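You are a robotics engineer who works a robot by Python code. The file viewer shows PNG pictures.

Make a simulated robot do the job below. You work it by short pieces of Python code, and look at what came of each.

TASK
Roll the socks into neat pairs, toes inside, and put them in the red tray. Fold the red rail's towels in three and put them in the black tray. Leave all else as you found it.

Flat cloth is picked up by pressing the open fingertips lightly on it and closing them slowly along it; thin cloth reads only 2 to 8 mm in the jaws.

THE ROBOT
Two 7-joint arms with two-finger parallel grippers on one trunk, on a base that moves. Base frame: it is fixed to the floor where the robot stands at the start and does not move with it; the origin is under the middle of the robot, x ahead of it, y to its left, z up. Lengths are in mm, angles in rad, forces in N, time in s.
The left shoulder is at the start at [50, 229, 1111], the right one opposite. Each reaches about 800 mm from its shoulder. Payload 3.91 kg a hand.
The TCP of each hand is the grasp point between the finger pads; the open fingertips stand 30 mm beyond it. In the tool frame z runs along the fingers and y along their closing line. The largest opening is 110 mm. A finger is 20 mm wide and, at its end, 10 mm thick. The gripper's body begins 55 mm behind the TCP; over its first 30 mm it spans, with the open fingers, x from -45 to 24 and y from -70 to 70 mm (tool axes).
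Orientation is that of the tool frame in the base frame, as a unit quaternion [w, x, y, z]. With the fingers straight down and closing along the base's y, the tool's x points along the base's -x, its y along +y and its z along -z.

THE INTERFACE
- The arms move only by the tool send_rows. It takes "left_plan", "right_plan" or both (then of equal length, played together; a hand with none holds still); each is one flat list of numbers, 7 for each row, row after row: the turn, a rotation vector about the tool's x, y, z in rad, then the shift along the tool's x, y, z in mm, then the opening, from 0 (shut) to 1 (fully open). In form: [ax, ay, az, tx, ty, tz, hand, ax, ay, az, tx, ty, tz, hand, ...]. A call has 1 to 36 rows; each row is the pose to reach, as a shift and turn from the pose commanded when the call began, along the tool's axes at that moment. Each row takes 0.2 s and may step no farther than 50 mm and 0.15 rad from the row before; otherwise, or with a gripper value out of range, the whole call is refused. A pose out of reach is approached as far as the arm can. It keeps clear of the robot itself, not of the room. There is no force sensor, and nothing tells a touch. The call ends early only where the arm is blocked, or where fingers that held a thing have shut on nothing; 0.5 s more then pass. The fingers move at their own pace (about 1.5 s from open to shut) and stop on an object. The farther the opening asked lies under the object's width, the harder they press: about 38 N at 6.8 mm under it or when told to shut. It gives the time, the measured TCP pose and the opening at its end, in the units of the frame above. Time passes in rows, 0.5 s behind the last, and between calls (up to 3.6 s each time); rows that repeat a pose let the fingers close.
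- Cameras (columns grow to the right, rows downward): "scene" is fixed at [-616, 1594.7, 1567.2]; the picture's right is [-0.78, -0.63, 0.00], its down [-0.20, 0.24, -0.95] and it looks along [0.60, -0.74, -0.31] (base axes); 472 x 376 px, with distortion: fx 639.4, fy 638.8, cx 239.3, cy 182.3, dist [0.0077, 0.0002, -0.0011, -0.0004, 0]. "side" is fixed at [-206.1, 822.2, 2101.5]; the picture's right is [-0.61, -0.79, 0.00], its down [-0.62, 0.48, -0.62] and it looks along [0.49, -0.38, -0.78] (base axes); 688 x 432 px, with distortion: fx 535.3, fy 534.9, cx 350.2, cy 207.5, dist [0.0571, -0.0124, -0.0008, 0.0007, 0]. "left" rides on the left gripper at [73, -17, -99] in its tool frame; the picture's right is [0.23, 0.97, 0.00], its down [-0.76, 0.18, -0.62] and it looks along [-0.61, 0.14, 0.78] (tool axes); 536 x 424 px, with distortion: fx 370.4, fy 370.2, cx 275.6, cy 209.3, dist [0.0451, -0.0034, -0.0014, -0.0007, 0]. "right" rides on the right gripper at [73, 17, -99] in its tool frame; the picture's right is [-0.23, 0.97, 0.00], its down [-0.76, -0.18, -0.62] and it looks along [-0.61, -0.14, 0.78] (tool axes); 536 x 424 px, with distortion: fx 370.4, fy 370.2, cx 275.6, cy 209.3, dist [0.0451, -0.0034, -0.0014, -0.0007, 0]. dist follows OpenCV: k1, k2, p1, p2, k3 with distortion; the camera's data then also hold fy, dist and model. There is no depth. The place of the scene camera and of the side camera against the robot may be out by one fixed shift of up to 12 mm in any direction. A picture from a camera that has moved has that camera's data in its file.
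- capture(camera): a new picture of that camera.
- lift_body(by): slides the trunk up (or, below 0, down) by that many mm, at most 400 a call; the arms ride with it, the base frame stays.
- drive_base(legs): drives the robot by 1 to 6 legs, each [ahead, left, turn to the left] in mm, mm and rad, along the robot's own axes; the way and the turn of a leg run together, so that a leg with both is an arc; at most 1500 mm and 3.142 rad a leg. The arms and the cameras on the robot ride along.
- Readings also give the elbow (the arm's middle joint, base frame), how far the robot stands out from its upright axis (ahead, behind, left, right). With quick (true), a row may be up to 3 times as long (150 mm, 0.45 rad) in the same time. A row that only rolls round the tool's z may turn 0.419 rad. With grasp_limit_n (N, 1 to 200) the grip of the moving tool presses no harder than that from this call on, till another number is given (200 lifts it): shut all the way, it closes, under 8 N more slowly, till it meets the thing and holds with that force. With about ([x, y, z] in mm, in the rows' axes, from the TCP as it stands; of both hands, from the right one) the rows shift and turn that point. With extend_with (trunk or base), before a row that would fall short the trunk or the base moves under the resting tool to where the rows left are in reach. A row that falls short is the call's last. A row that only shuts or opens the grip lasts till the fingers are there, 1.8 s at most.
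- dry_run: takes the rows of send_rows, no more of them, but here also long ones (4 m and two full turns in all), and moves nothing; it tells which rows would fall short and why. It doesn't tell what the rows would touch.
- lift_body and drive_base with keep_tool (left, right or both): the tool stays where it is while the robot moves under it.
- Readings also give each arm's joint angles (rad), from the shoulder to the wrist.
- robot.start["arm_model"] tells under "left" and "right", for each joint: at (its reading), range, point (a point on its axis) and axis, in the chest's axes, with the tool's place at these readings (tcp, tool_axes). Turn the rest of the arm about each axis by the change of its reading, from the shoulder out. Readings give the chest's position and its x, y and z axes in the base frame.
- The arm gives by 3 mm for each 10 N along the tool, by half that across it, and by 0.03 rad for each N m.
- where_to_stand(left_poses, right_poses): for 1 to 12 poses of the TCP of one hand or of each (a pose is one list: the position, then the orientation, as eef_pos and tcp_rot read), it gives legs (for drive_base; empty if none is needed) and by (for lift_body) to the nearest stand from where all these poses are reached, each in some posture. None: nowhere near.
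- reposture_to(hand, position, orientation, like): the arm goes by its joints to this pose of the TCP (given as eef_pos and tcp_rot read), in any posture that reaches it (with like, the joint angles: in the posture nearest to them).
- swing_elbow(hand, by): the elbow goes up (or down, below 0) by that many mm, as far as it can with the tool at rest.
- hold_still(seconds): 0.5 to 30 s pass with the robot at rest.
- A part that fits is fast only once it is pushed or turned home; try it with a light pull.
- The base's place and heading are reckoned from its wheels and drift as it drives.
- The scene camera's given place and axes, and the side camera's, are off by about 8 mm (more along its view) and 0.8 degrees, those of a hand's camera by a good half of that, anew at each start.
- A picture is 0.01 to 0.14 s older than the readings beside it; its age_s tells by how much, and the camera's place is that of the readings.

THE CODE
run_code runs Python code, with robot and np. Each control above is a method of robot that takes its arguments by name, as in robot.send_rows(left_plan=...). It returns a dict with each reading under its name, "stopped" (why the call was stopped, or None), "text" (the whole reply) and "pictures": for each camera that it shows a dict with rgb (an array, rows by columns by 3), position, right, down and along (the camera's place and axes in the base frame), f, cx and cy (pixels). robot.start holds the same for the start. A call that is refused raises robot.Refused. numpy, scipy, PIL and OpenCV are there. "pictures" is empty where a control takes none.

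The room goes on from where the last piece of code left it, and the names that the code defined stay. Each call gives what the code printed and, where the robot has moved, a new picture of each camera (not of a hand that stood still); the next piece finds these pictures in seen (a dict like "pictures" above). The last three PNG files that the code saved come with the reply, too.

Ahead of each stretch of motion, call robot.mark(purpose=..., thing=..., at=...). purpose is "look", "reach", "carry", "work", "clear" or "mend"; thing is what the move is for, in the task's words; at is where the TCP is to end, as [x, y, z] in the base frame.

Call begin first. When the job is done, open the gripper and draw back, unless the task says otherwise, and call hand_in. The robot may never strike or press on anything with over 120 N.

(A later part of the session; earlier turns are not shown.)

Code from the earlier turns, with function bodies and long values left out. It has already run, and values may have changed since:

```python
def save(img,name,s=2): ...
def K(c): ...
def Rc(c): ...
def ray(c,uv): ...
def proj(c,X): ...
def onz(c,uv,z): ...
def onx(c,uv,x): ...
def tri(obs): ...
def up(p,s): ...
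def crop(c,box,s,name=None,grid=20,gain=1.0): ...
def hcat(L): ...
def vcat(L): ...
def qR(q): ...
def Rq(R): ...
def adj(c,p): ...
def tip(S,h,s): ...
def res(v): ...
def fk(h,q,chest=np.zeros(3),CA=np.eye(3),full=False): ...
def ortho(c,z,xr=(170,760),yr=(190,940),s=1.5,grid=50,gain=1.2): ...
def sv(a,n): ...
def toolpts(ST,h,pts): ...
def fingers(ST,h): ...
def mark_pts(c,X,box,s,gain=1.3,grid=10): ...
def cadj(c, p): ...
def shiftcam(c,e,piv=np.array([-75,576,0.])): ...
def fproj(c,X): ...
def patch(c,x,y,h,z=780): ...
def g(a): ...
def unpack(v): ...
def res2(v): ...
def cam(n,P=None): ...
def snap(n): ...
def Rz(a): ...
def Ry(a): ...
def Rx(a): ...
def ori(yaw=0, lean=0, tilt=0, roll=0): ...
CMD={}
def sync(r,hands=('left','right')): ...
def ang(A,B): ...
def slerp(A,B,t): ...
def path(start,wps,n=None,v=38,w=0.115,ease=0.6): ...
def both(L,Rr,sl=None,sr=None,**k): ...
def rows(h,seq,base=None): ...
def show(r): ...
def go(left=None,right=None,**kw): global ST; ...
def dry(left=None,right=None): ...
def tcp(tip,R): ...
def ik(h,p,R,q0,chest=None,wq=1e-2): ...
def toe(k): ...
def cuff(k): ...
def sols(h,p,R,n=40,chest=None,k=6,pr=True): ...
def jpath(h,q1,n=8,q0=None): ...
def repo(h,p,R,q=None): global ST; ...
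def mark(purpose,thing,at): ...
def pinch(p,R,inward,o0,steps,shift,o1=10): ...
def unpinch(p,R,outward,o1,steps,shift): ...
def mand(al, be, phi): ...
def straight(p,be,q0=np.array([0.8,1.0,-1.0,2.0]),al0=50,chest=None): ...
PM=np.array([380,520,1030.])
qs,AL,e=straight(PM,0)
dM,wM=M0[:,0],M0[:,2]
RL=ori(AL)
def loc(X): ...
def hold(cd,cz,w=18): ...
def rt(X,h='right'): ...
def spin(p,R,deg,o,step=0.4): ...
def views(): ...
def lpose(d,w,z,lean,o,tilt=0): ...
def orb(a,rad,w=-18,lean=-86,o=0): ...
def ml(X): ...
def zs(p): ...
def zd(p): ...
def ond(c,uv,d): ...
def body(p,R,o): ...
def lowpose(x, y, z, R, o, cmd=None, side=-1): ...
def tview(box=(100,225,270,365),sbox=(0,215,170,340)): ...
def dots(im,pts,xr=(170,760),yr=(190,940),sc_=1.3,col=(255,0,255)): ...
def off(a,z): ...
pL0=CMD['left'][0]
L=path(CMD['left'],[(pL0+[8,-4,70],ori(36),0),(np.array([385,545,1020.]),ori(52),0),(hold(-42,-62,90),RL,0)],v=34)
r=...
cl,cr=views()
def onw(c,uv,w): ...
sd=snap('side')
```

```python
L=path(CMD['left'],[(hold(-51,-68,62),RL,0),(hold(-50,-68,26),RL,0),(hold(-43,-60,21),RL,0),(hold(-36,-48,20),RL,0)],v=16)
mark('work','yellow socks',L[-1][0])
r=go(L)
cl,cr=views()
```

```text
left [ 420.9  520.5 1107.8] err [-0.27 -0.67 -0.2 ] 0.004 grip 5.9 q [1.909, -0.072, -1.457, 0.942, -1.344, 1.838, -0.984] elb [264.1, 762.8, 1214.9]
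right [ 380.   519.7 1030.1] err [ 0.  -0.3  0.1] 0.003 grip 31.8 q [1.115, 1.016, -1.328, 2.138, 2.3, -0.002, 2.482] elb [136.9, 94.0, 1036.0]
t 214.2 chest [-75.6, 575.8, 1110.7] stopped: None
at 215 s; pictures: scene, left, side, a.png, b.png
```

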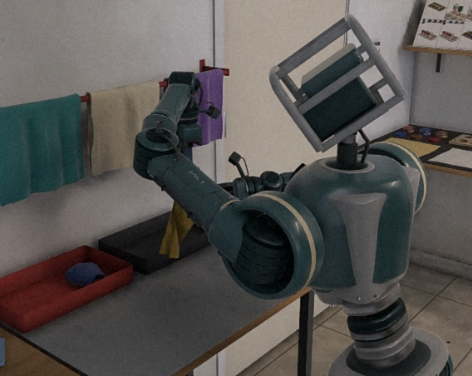

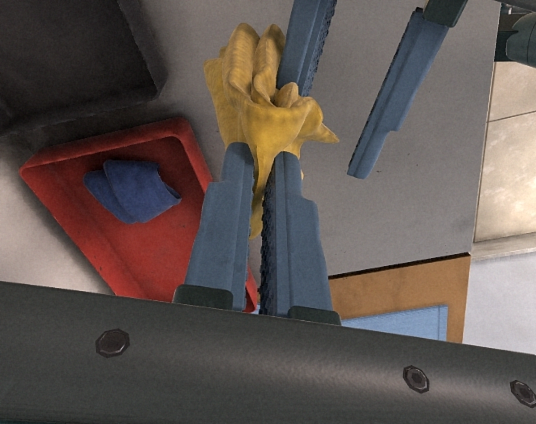

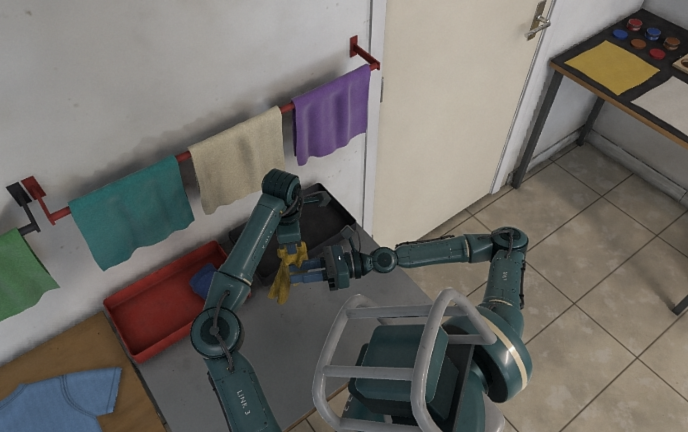

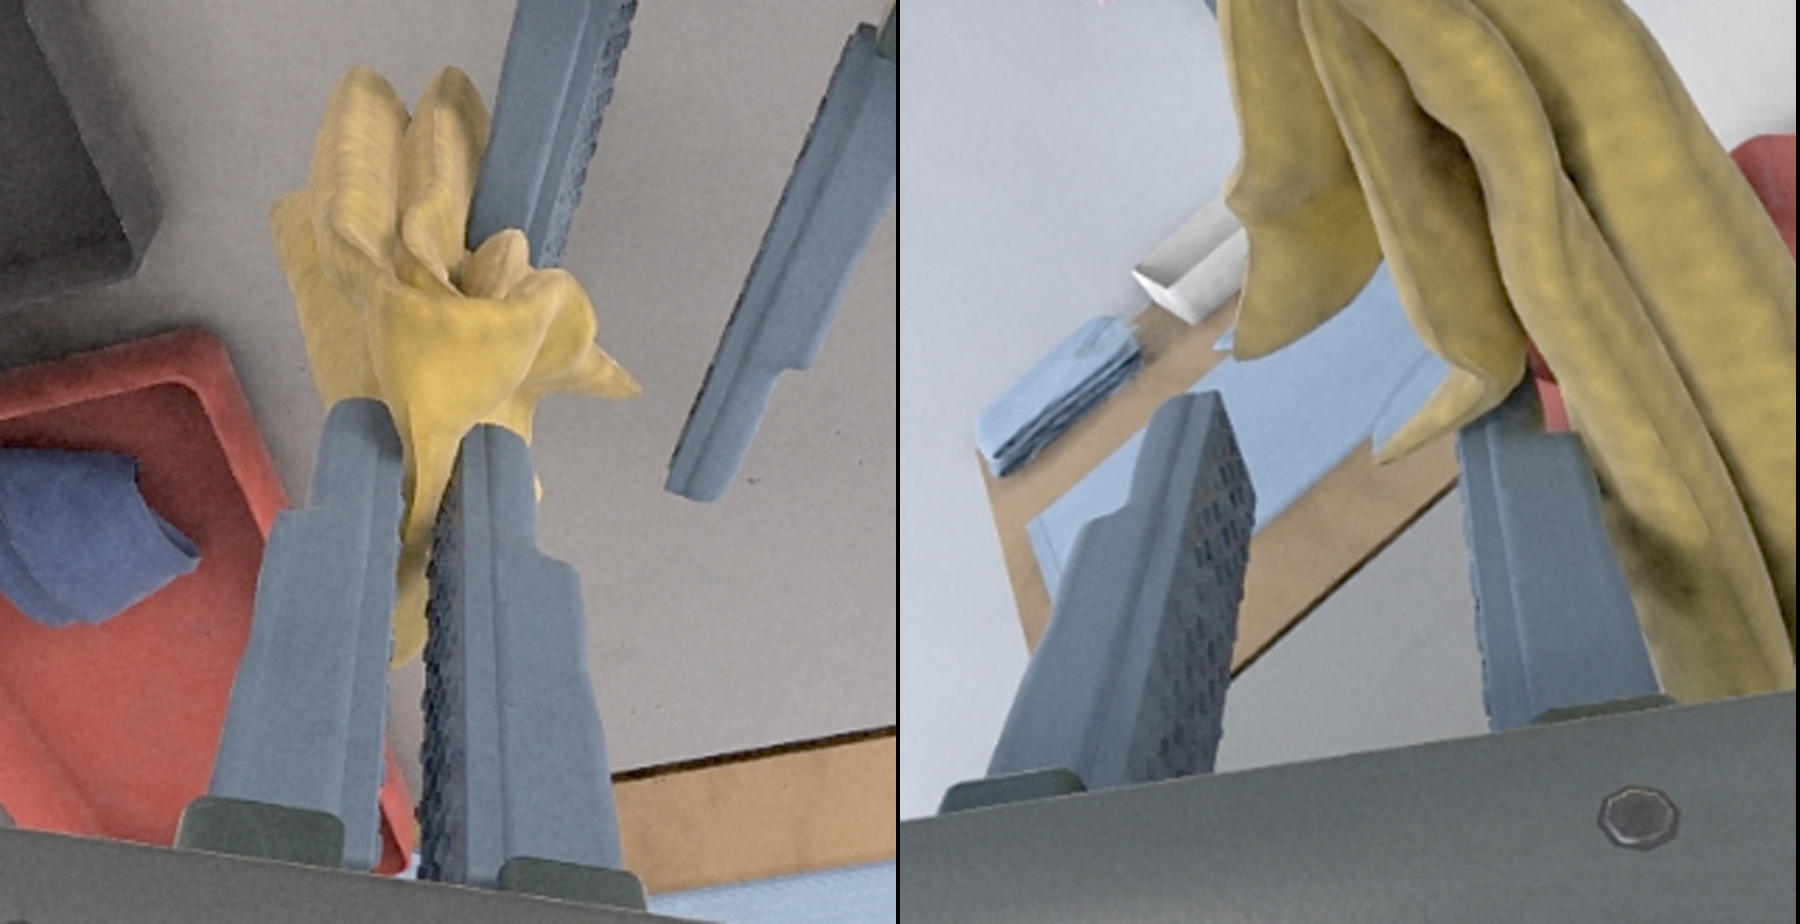

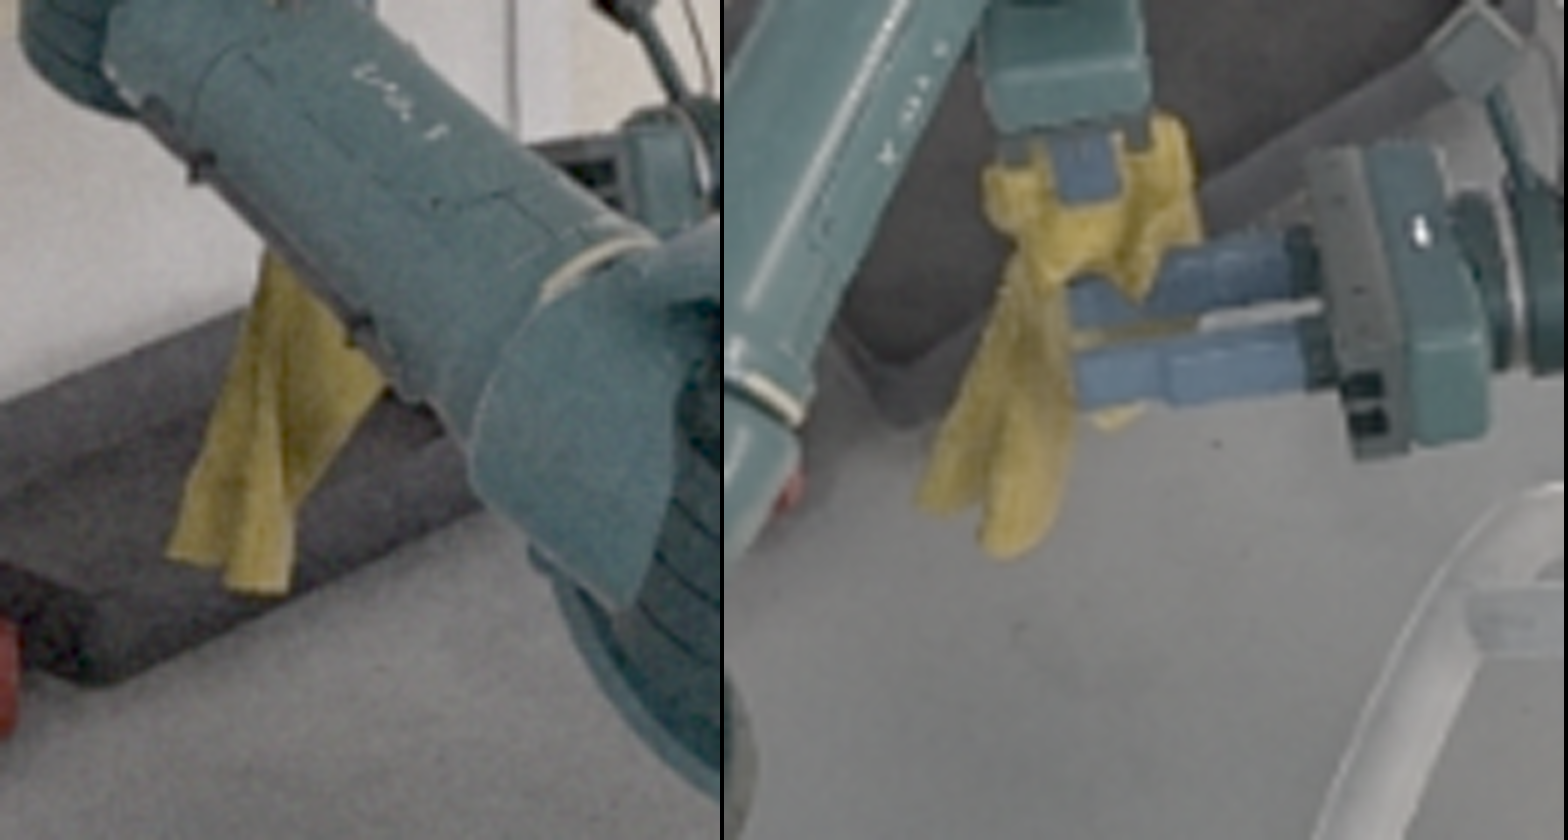

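```python
for uv in ((227,72),(230,128),(279,165),(304,130),(318,143)):
    print(uv,[onw(cr,uv,w).round(0) for w in (5,15,30,45)])
sd=snap('side')
for us in ((299,268),(286,266),(289,262)):
    for ur in ((227,72),(230,128),(279,165)):
        X,e=tri([(sd,us),(cr,ur)]); print(us,ur,ml(X).round(0),e)
X,e=tri([(cl,(339,143)),(cr,(227,72))]); print(ml(X),e)
```

```text
(227, 72) [array([12.,  5., 38.]), array([ 9., 15., 36.]), array([ 5., 30., 33.]), array([ 0., 45., 30.])]
(230, 128) [array([ 2.,  5., 24.]), array([-1., 15., 20.]), array([-7., 30., 15.]), array([-13.,  45.,  10.])]
(279, 165) [array([8., 5., 4.]), array([ 5., 15., -2.]), array([ -0.,  30., -10.]), array([ -5.,  45., -18.])]
(304, 130) [array([22.,  5., 10.]), array([20., 15.,  6.]), array([17., 30., -1.]), array([14., 45., -8.])]
(318, 143) [array([23.,  5.,  4.]), array([22., 15., -1.]), array([19., 30., -9.]), array([ 16.,  45., -17.])]
(299, 268) (227, 72) [ 2.  9. 31.] [array([-2.1, -4.1]), array([-11.9,  32.6])]
(299, 268) (230, 128) [-1.  7. 21.] [array([-0.7, -1. ]), array([-3. ,  7.9])]
(299, 268) (279, 165) [8. 6. 3.] [array([-0., -0.]), array([-0.1,  0.4])]
(286, 266) (227, 72) [ 2. 35. 31.] [array([-0.3, -0.6]), array([-1.4,  4.1])]
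(286, 266) (230, 128) [-1. 31. 20.] [array([1.9, 2.8]), array([  6.9, -19.4])]
(286, 266) (279, 165) [10. 29. -1.] [array([2.9, 3.7]), array([  9.7, -25.9])]
(289, 262) (227, 72) [ 7. 26. 34.] [array([0.2, 0.3]), array([ 0.9, -2.6])]
(289, 262) (230, 128) [ 4. 22. 24.] [array([2.4, 3.4]), array([  9.1, -25.9])]
(289, 262) (279, 165) [14. 21.  5.] [array([3.3, 4.3]), array([ 12. , -32.2])]
[ 9.15  7.02 38.01] [array([-6.3, -0.4]), array([-7.6,  3.8])]
at 217 s; pictures: none, as the robot has not moved
```

```python
L=path(CMD['left'],[(hold(-32,-37,20),RL,0),(hold(-25,-27,20),RL,0),(hold(-17,-21,20),RL,0),(hold(-13,-20,20),RL,0)],n=6)
mark('work','yellow socks',L[-1][0])
r=go(L)
cl,cr=views()
```

```text
left [ 400.9  531.5 1079.9] err [ 0.15 -0.26 -0.1 ] 0.003 grip 5.9 q [1.861, 0.03, -1.464, 1.168, -1.346, 1.787, -0.869] elb [271.0, 794.1, 1201.0]
right [ 379.9  519.9 1030. ] err [-0.1 -0.1  0. ] 0.001 grip 31.8 q [1.114, 1.016, -1.328, 2.138, 2.3, -0.002, 2.482] elb [136.9, 94.0, 1036.0]
t 218.7 chest [-75.7, 576.0, 1110.7] stopped: None
at 220 s; pictures: scene, left, side, a.png, b.png
```

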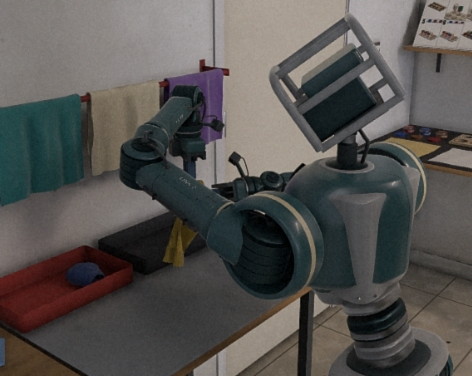

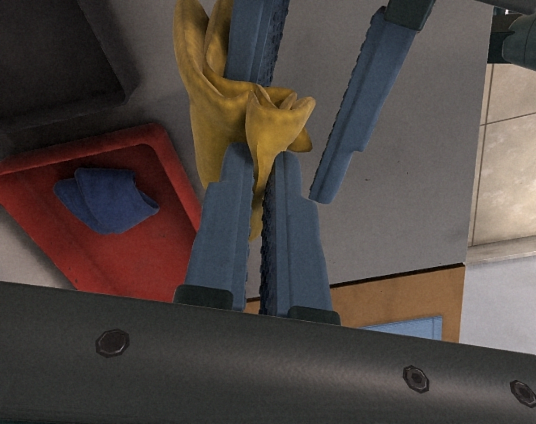

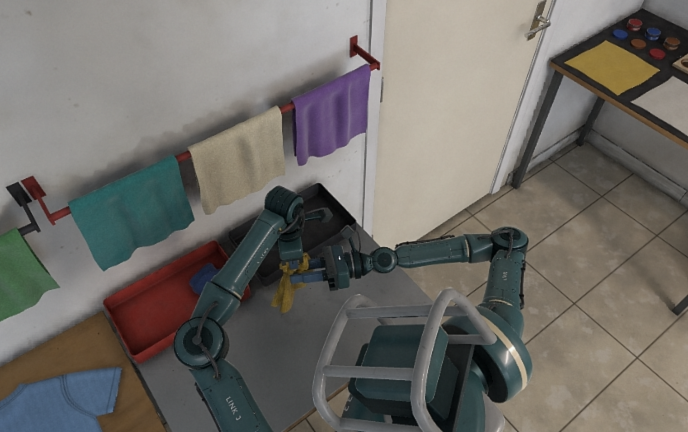

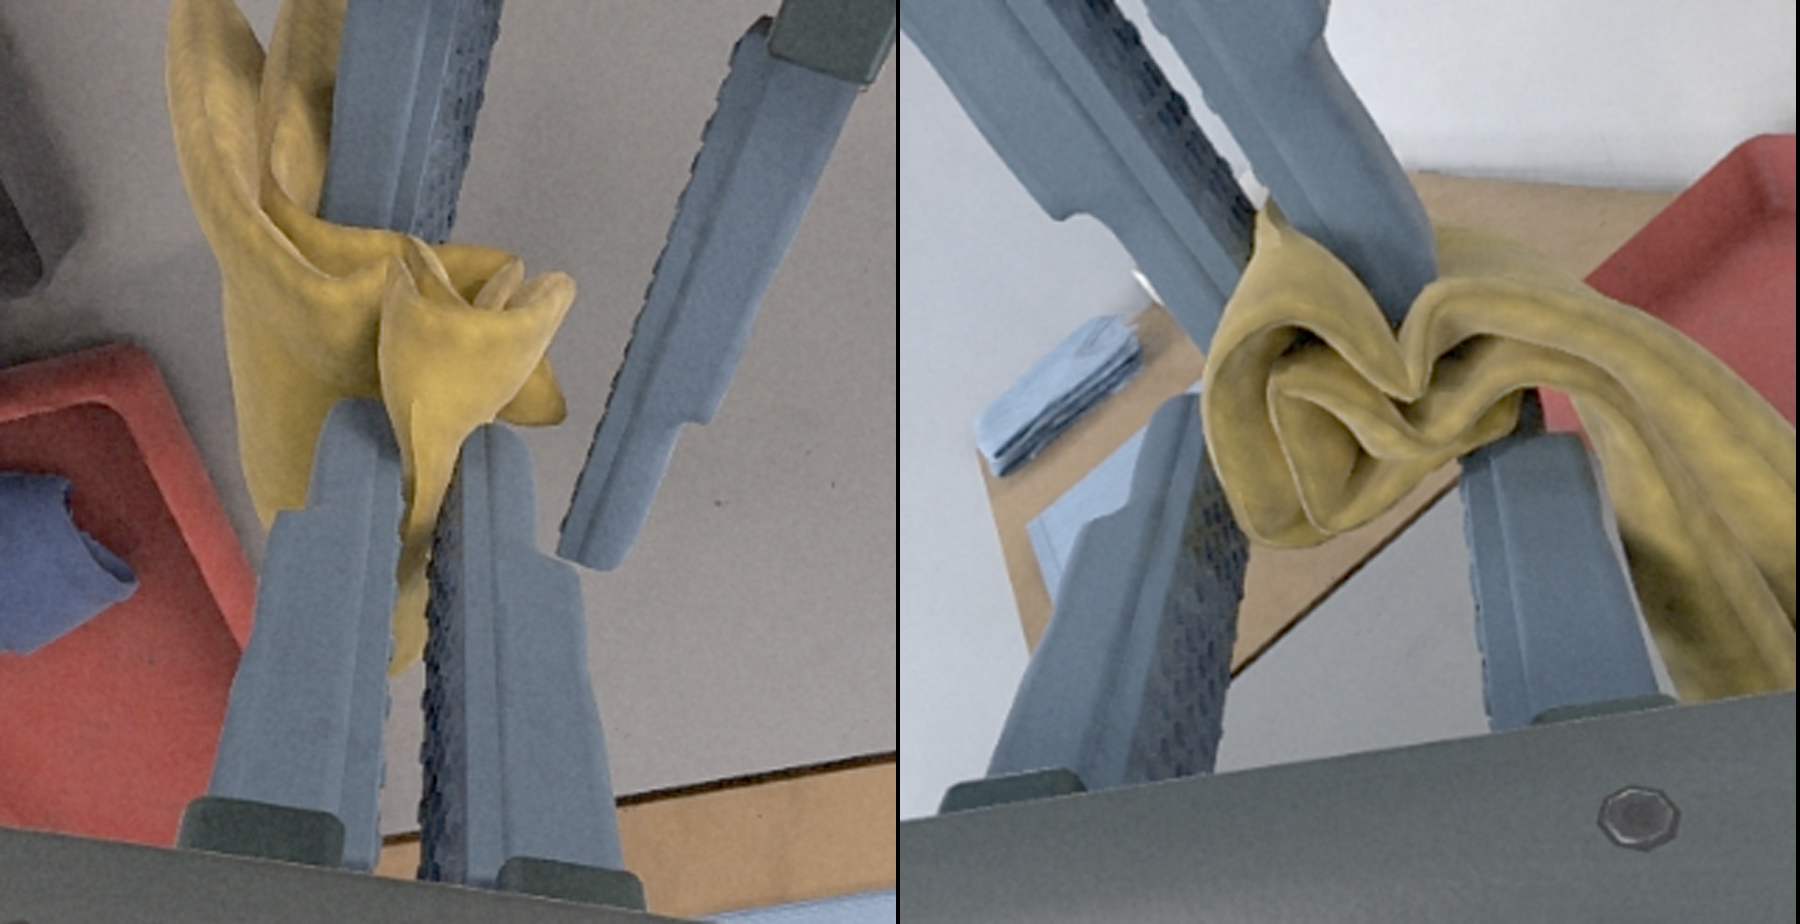

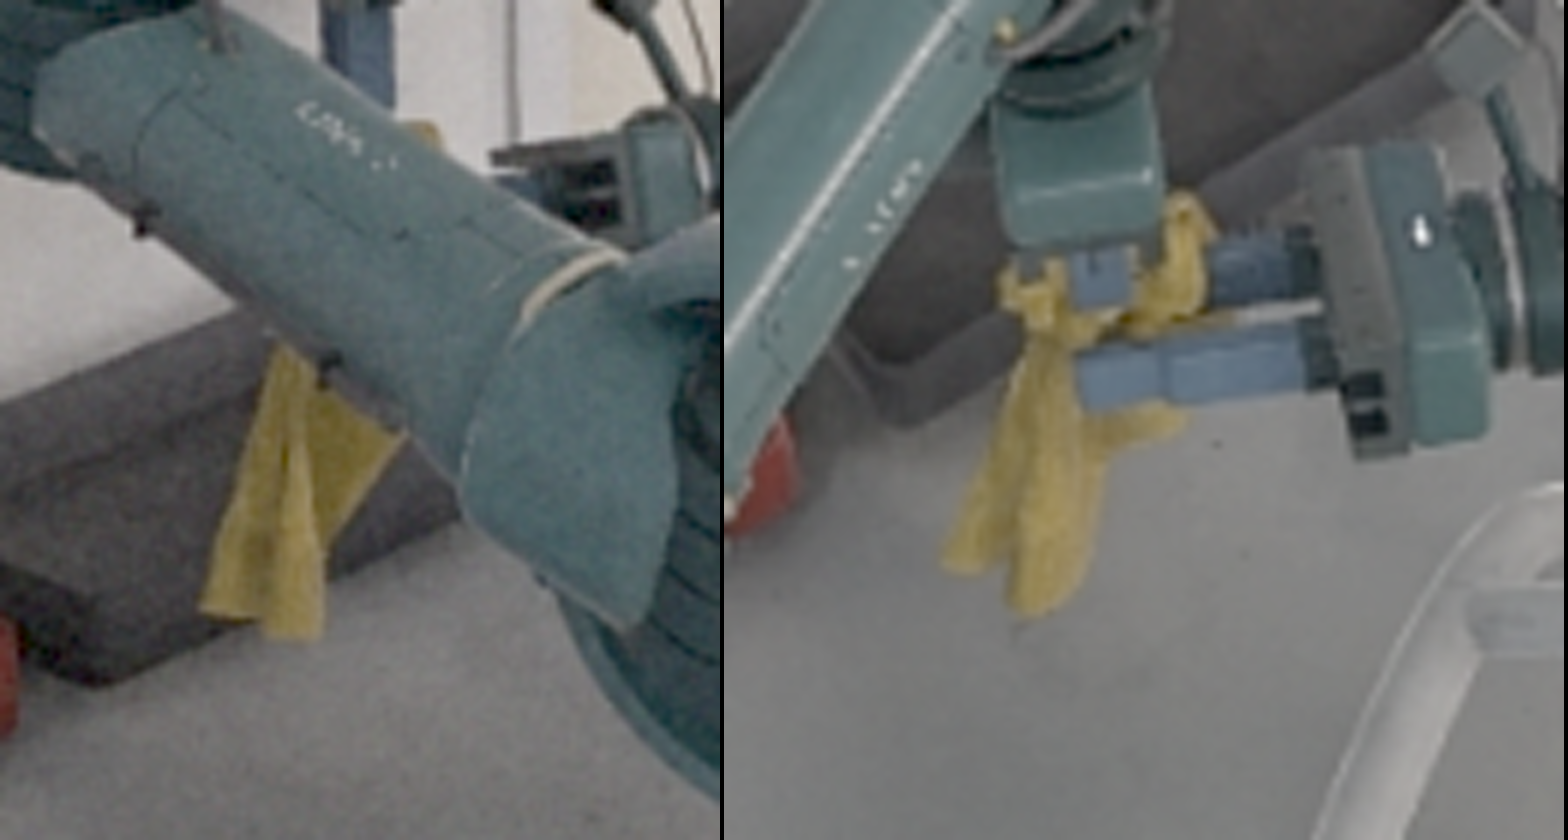

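```python
RM=CMD['right'][1]
L=path(CMD['left'],[(hold(-16,-42,20),RL,0),(hold(-19,-64,20),RL,0)],n=4)
L+=path(L[-1],[(hold(-22,-56,20),RL,0),(hold(-24,-42,20),RL,0)],n=4)
Rr=[(PM,RM,min(42,30+4*(k+1))) for k in range(len(L))]
mark('mend','toes of the yellow socks',L[-1][0])
r=go(L,Rr)
cl,cr=views()
```

```text
left [ 410.2  526.  1102. ] err [-0.31 -0.7   0.  ] 0.003 grip 5.9 q [1.936, -0.021, -1.518, 1.044, -1.274, 1.791, -0.939] elb [263.1, 777.8, 1222.0]
right [ 380.1  519.8 1030.1] err [ 0.1 -0.2  0.1] 0.001 grip 41.6 q [1.117, 1.016, -1.33, 2.138, 2.302, -0.002, 2.482] elb [138.1, 94.1, 1035.9]
t 221.5 chest [-75.6, 575.9, 1110.5] stopped: None
at 222 s; pictures: scene, right, left, side, a.png, b.png
```

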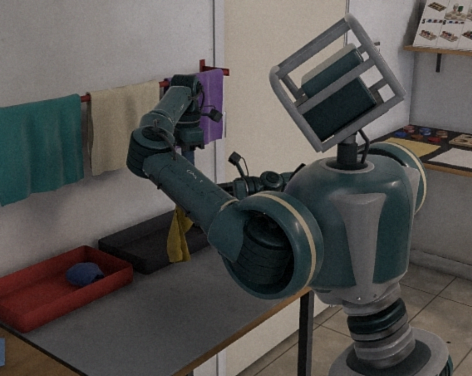

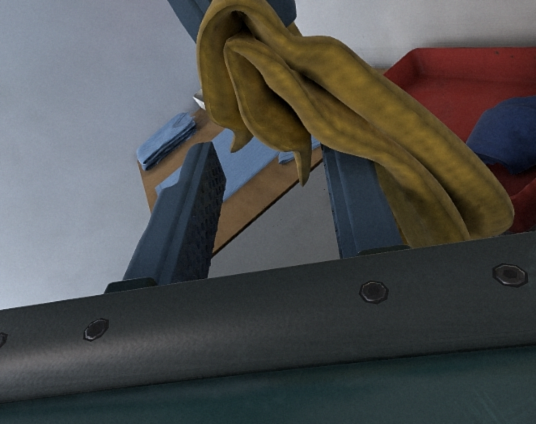

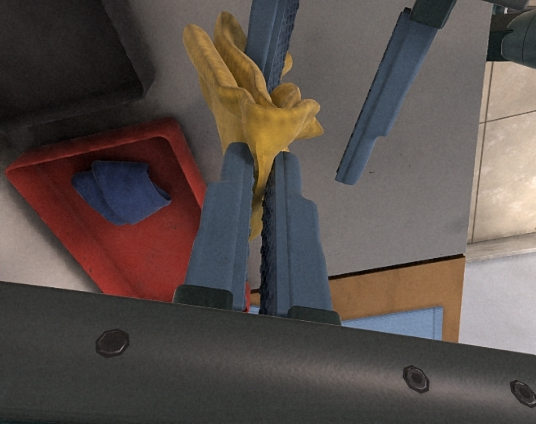

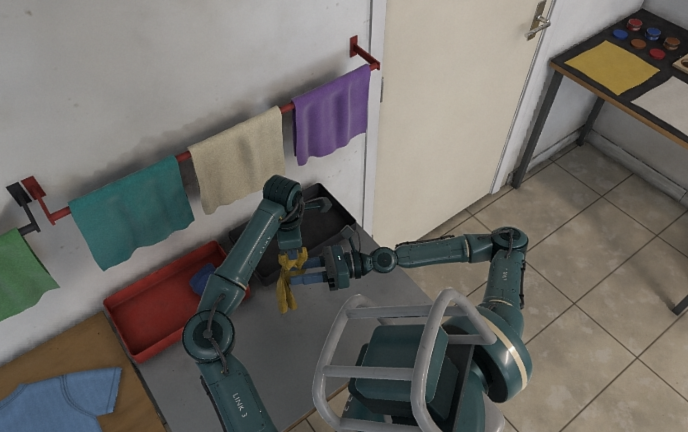

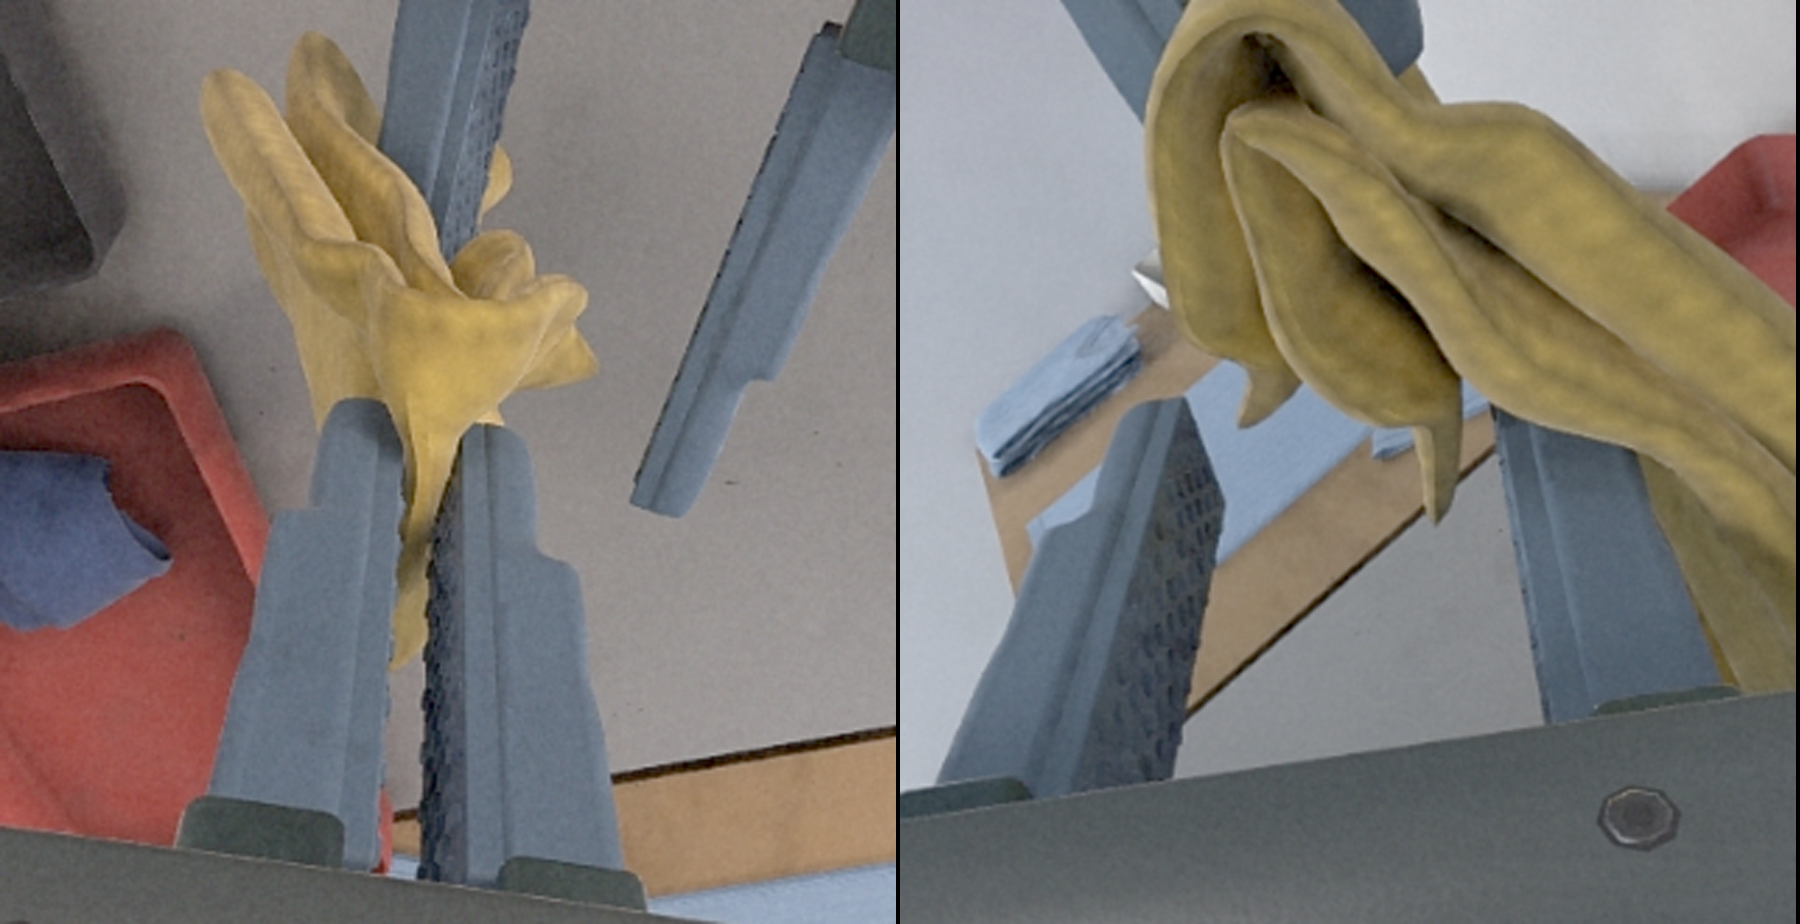

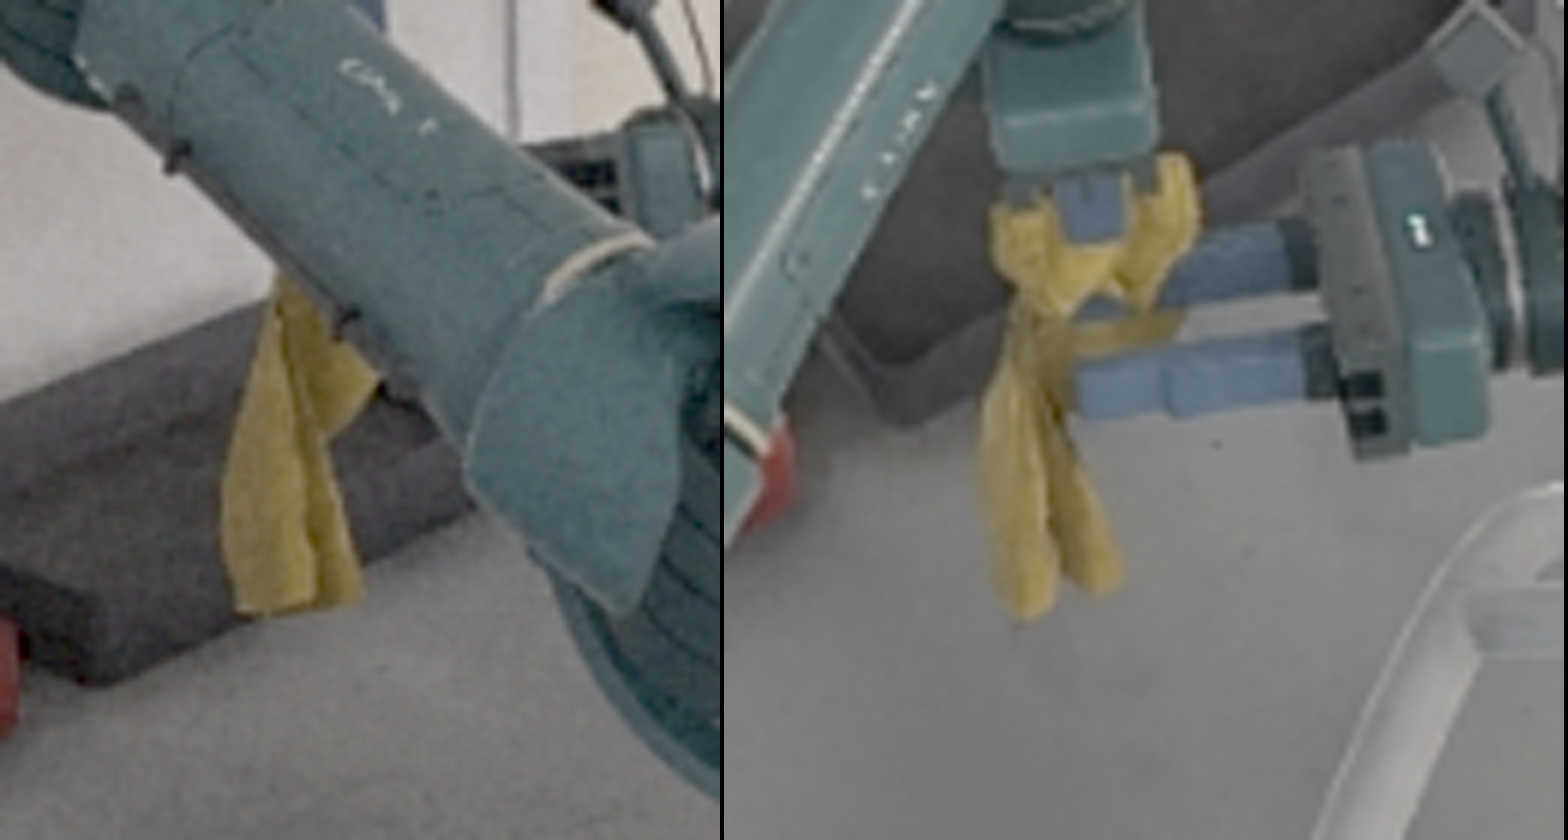

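```python
L=path(CMD['left'],[(hold(-16,-32,20),RL,0),(hold(-11,-20,20),RL,0)],n=4)
mark('work','yellow socks',L[-1][0])
r=go(L)
cl,cr=views()
```

```text
left [ 398.6  532.5 1079.8] err [-0.38 -0.19 -0.2 ] 0.005 grip 5.9 q [1.902, 0.037, -1.527, 1.182, -1.283, 1.747, -0.873] elb [268.0, 795.9, 1212.9]
right [ 380.1  520.  1030. ] err [0.1 0.  0. ] 0.004 grip 41.6 q [1.117, 1.016, -1.33, 2.138, 2.302, -0.002, 2.482] elb [138.1, 94.1, 1035.9]
t 223.2 chest [-75.6, 576.0, 1110.5] stopped: None
at 224 s; pictures: scene, left, side, a.png, b.png
```

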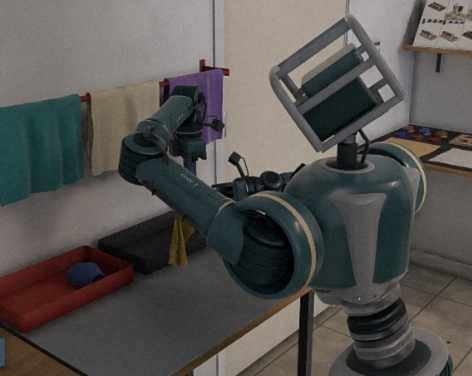

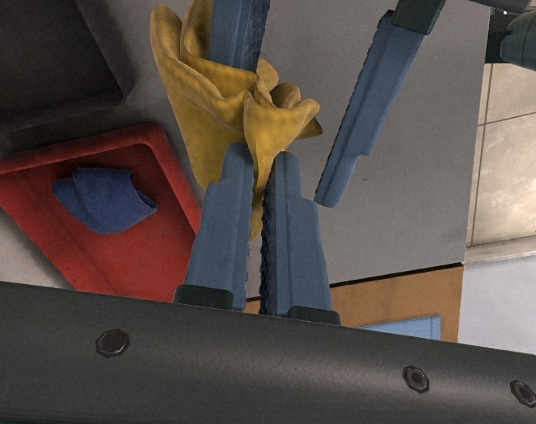

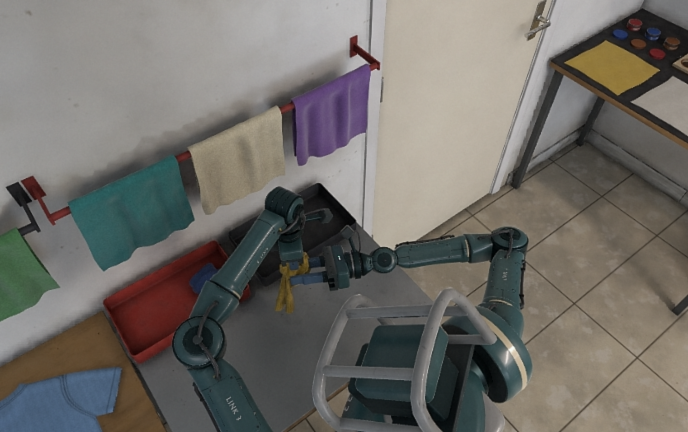

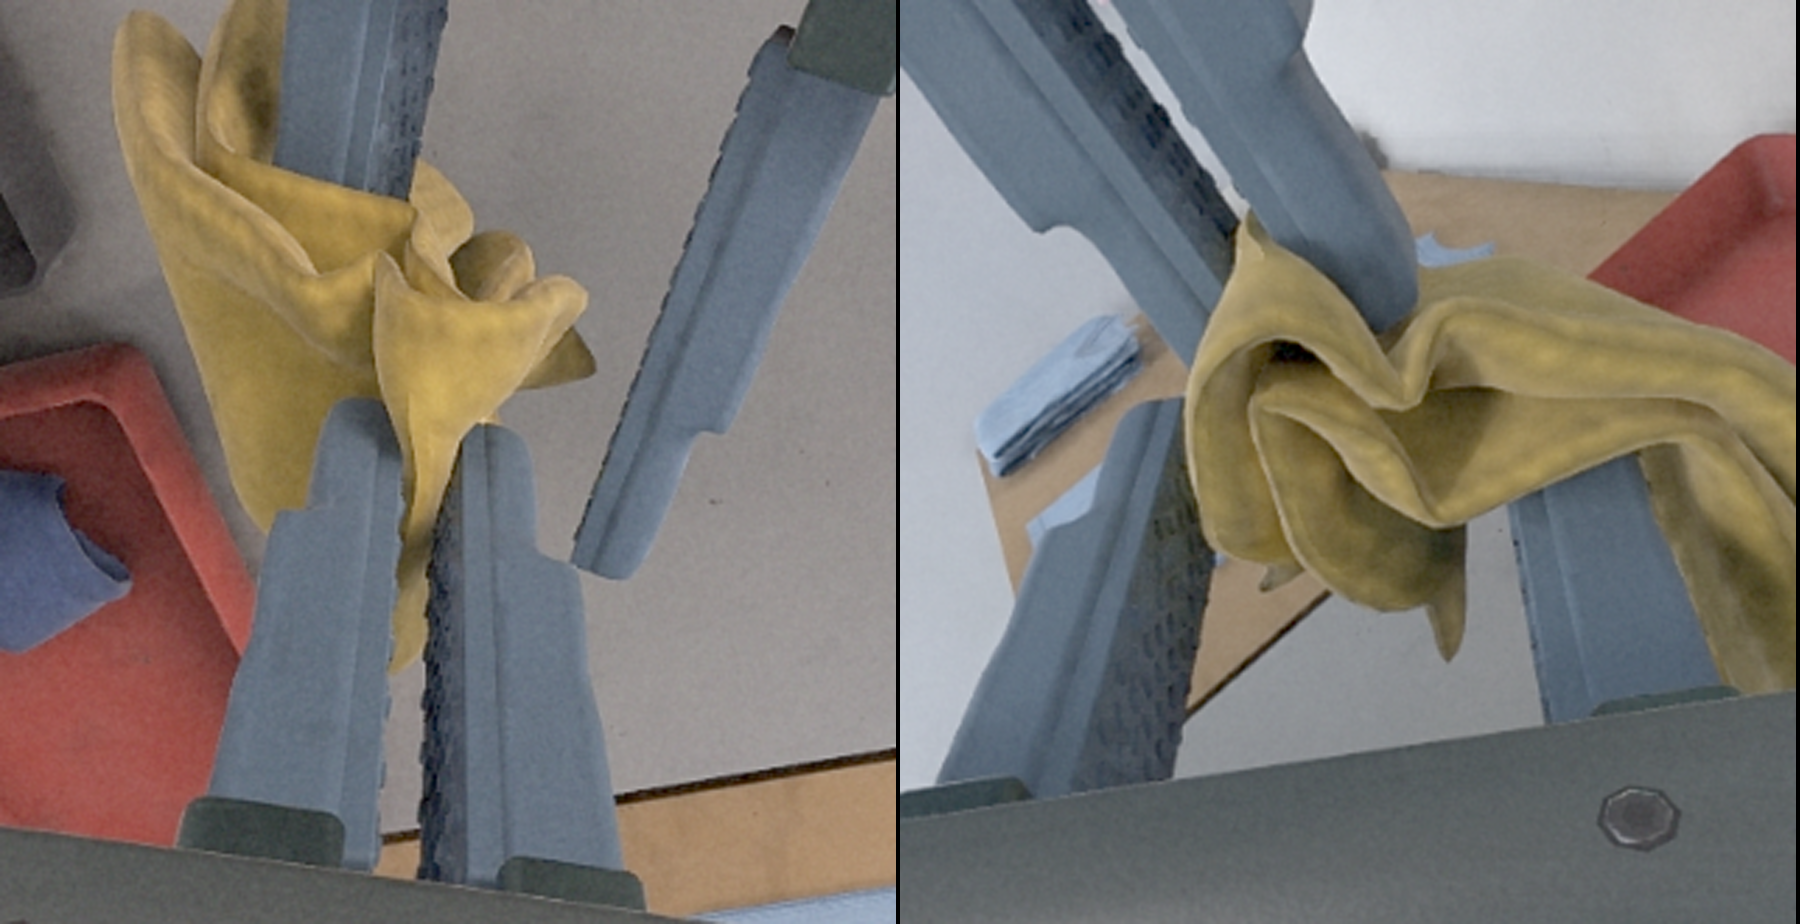

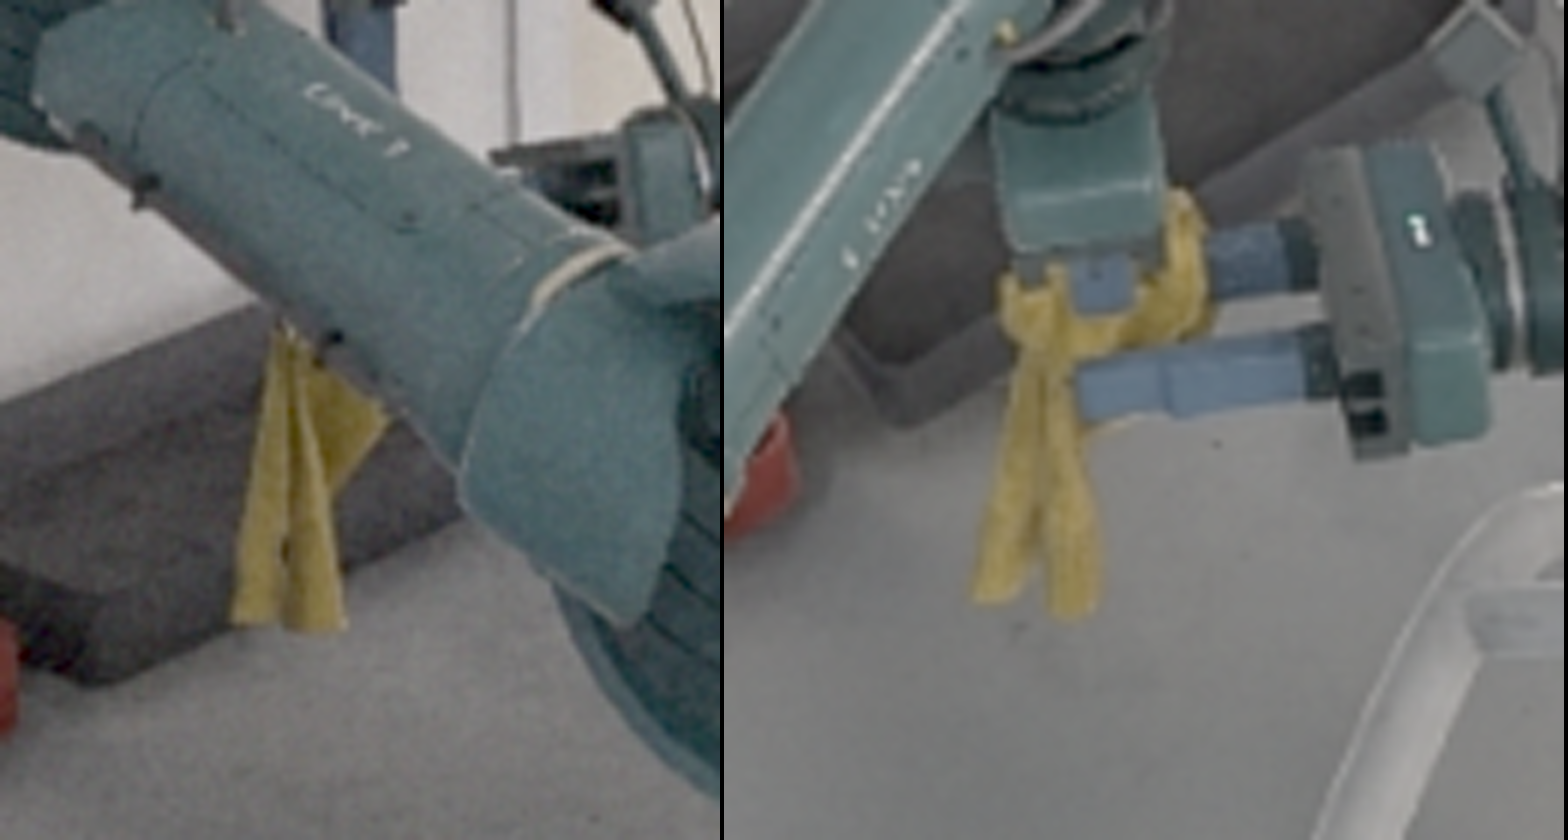

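```python
Rr=[(PM,RM,30),(PM,RM,19),(PM,RM,10),(PM,RM,0),(PM,RM,0)]
mark('work','yellow socks',PM)
r=go(None,Rr,grasp_limit_n=20)
cl,cr=views()
```

```text
left [ 397.8  532.8 1080.9] err [-1.18  0.11  0.9 ] 0.006 grip 5.9 q [1.904, 0.037, -1.527, 1.178, -1.279, 1.752, -0.874] elb [268.0, 795.9, 1212.9]
right [ 381.1  519.1 1029.7] err [ 1.1 -0.9 -0.3] 0.006 grip 5.9 q [1.129, 1.018, -1.344, 2.138, 2.306, 0.007, 2.487] elb [138.0, 92.9, 1037.9]
t 226.3 chest [-75.6, 575.9, 1110.5] stopped: None
at 227 s; pictures: scene, right, side, a.png, b.png
```

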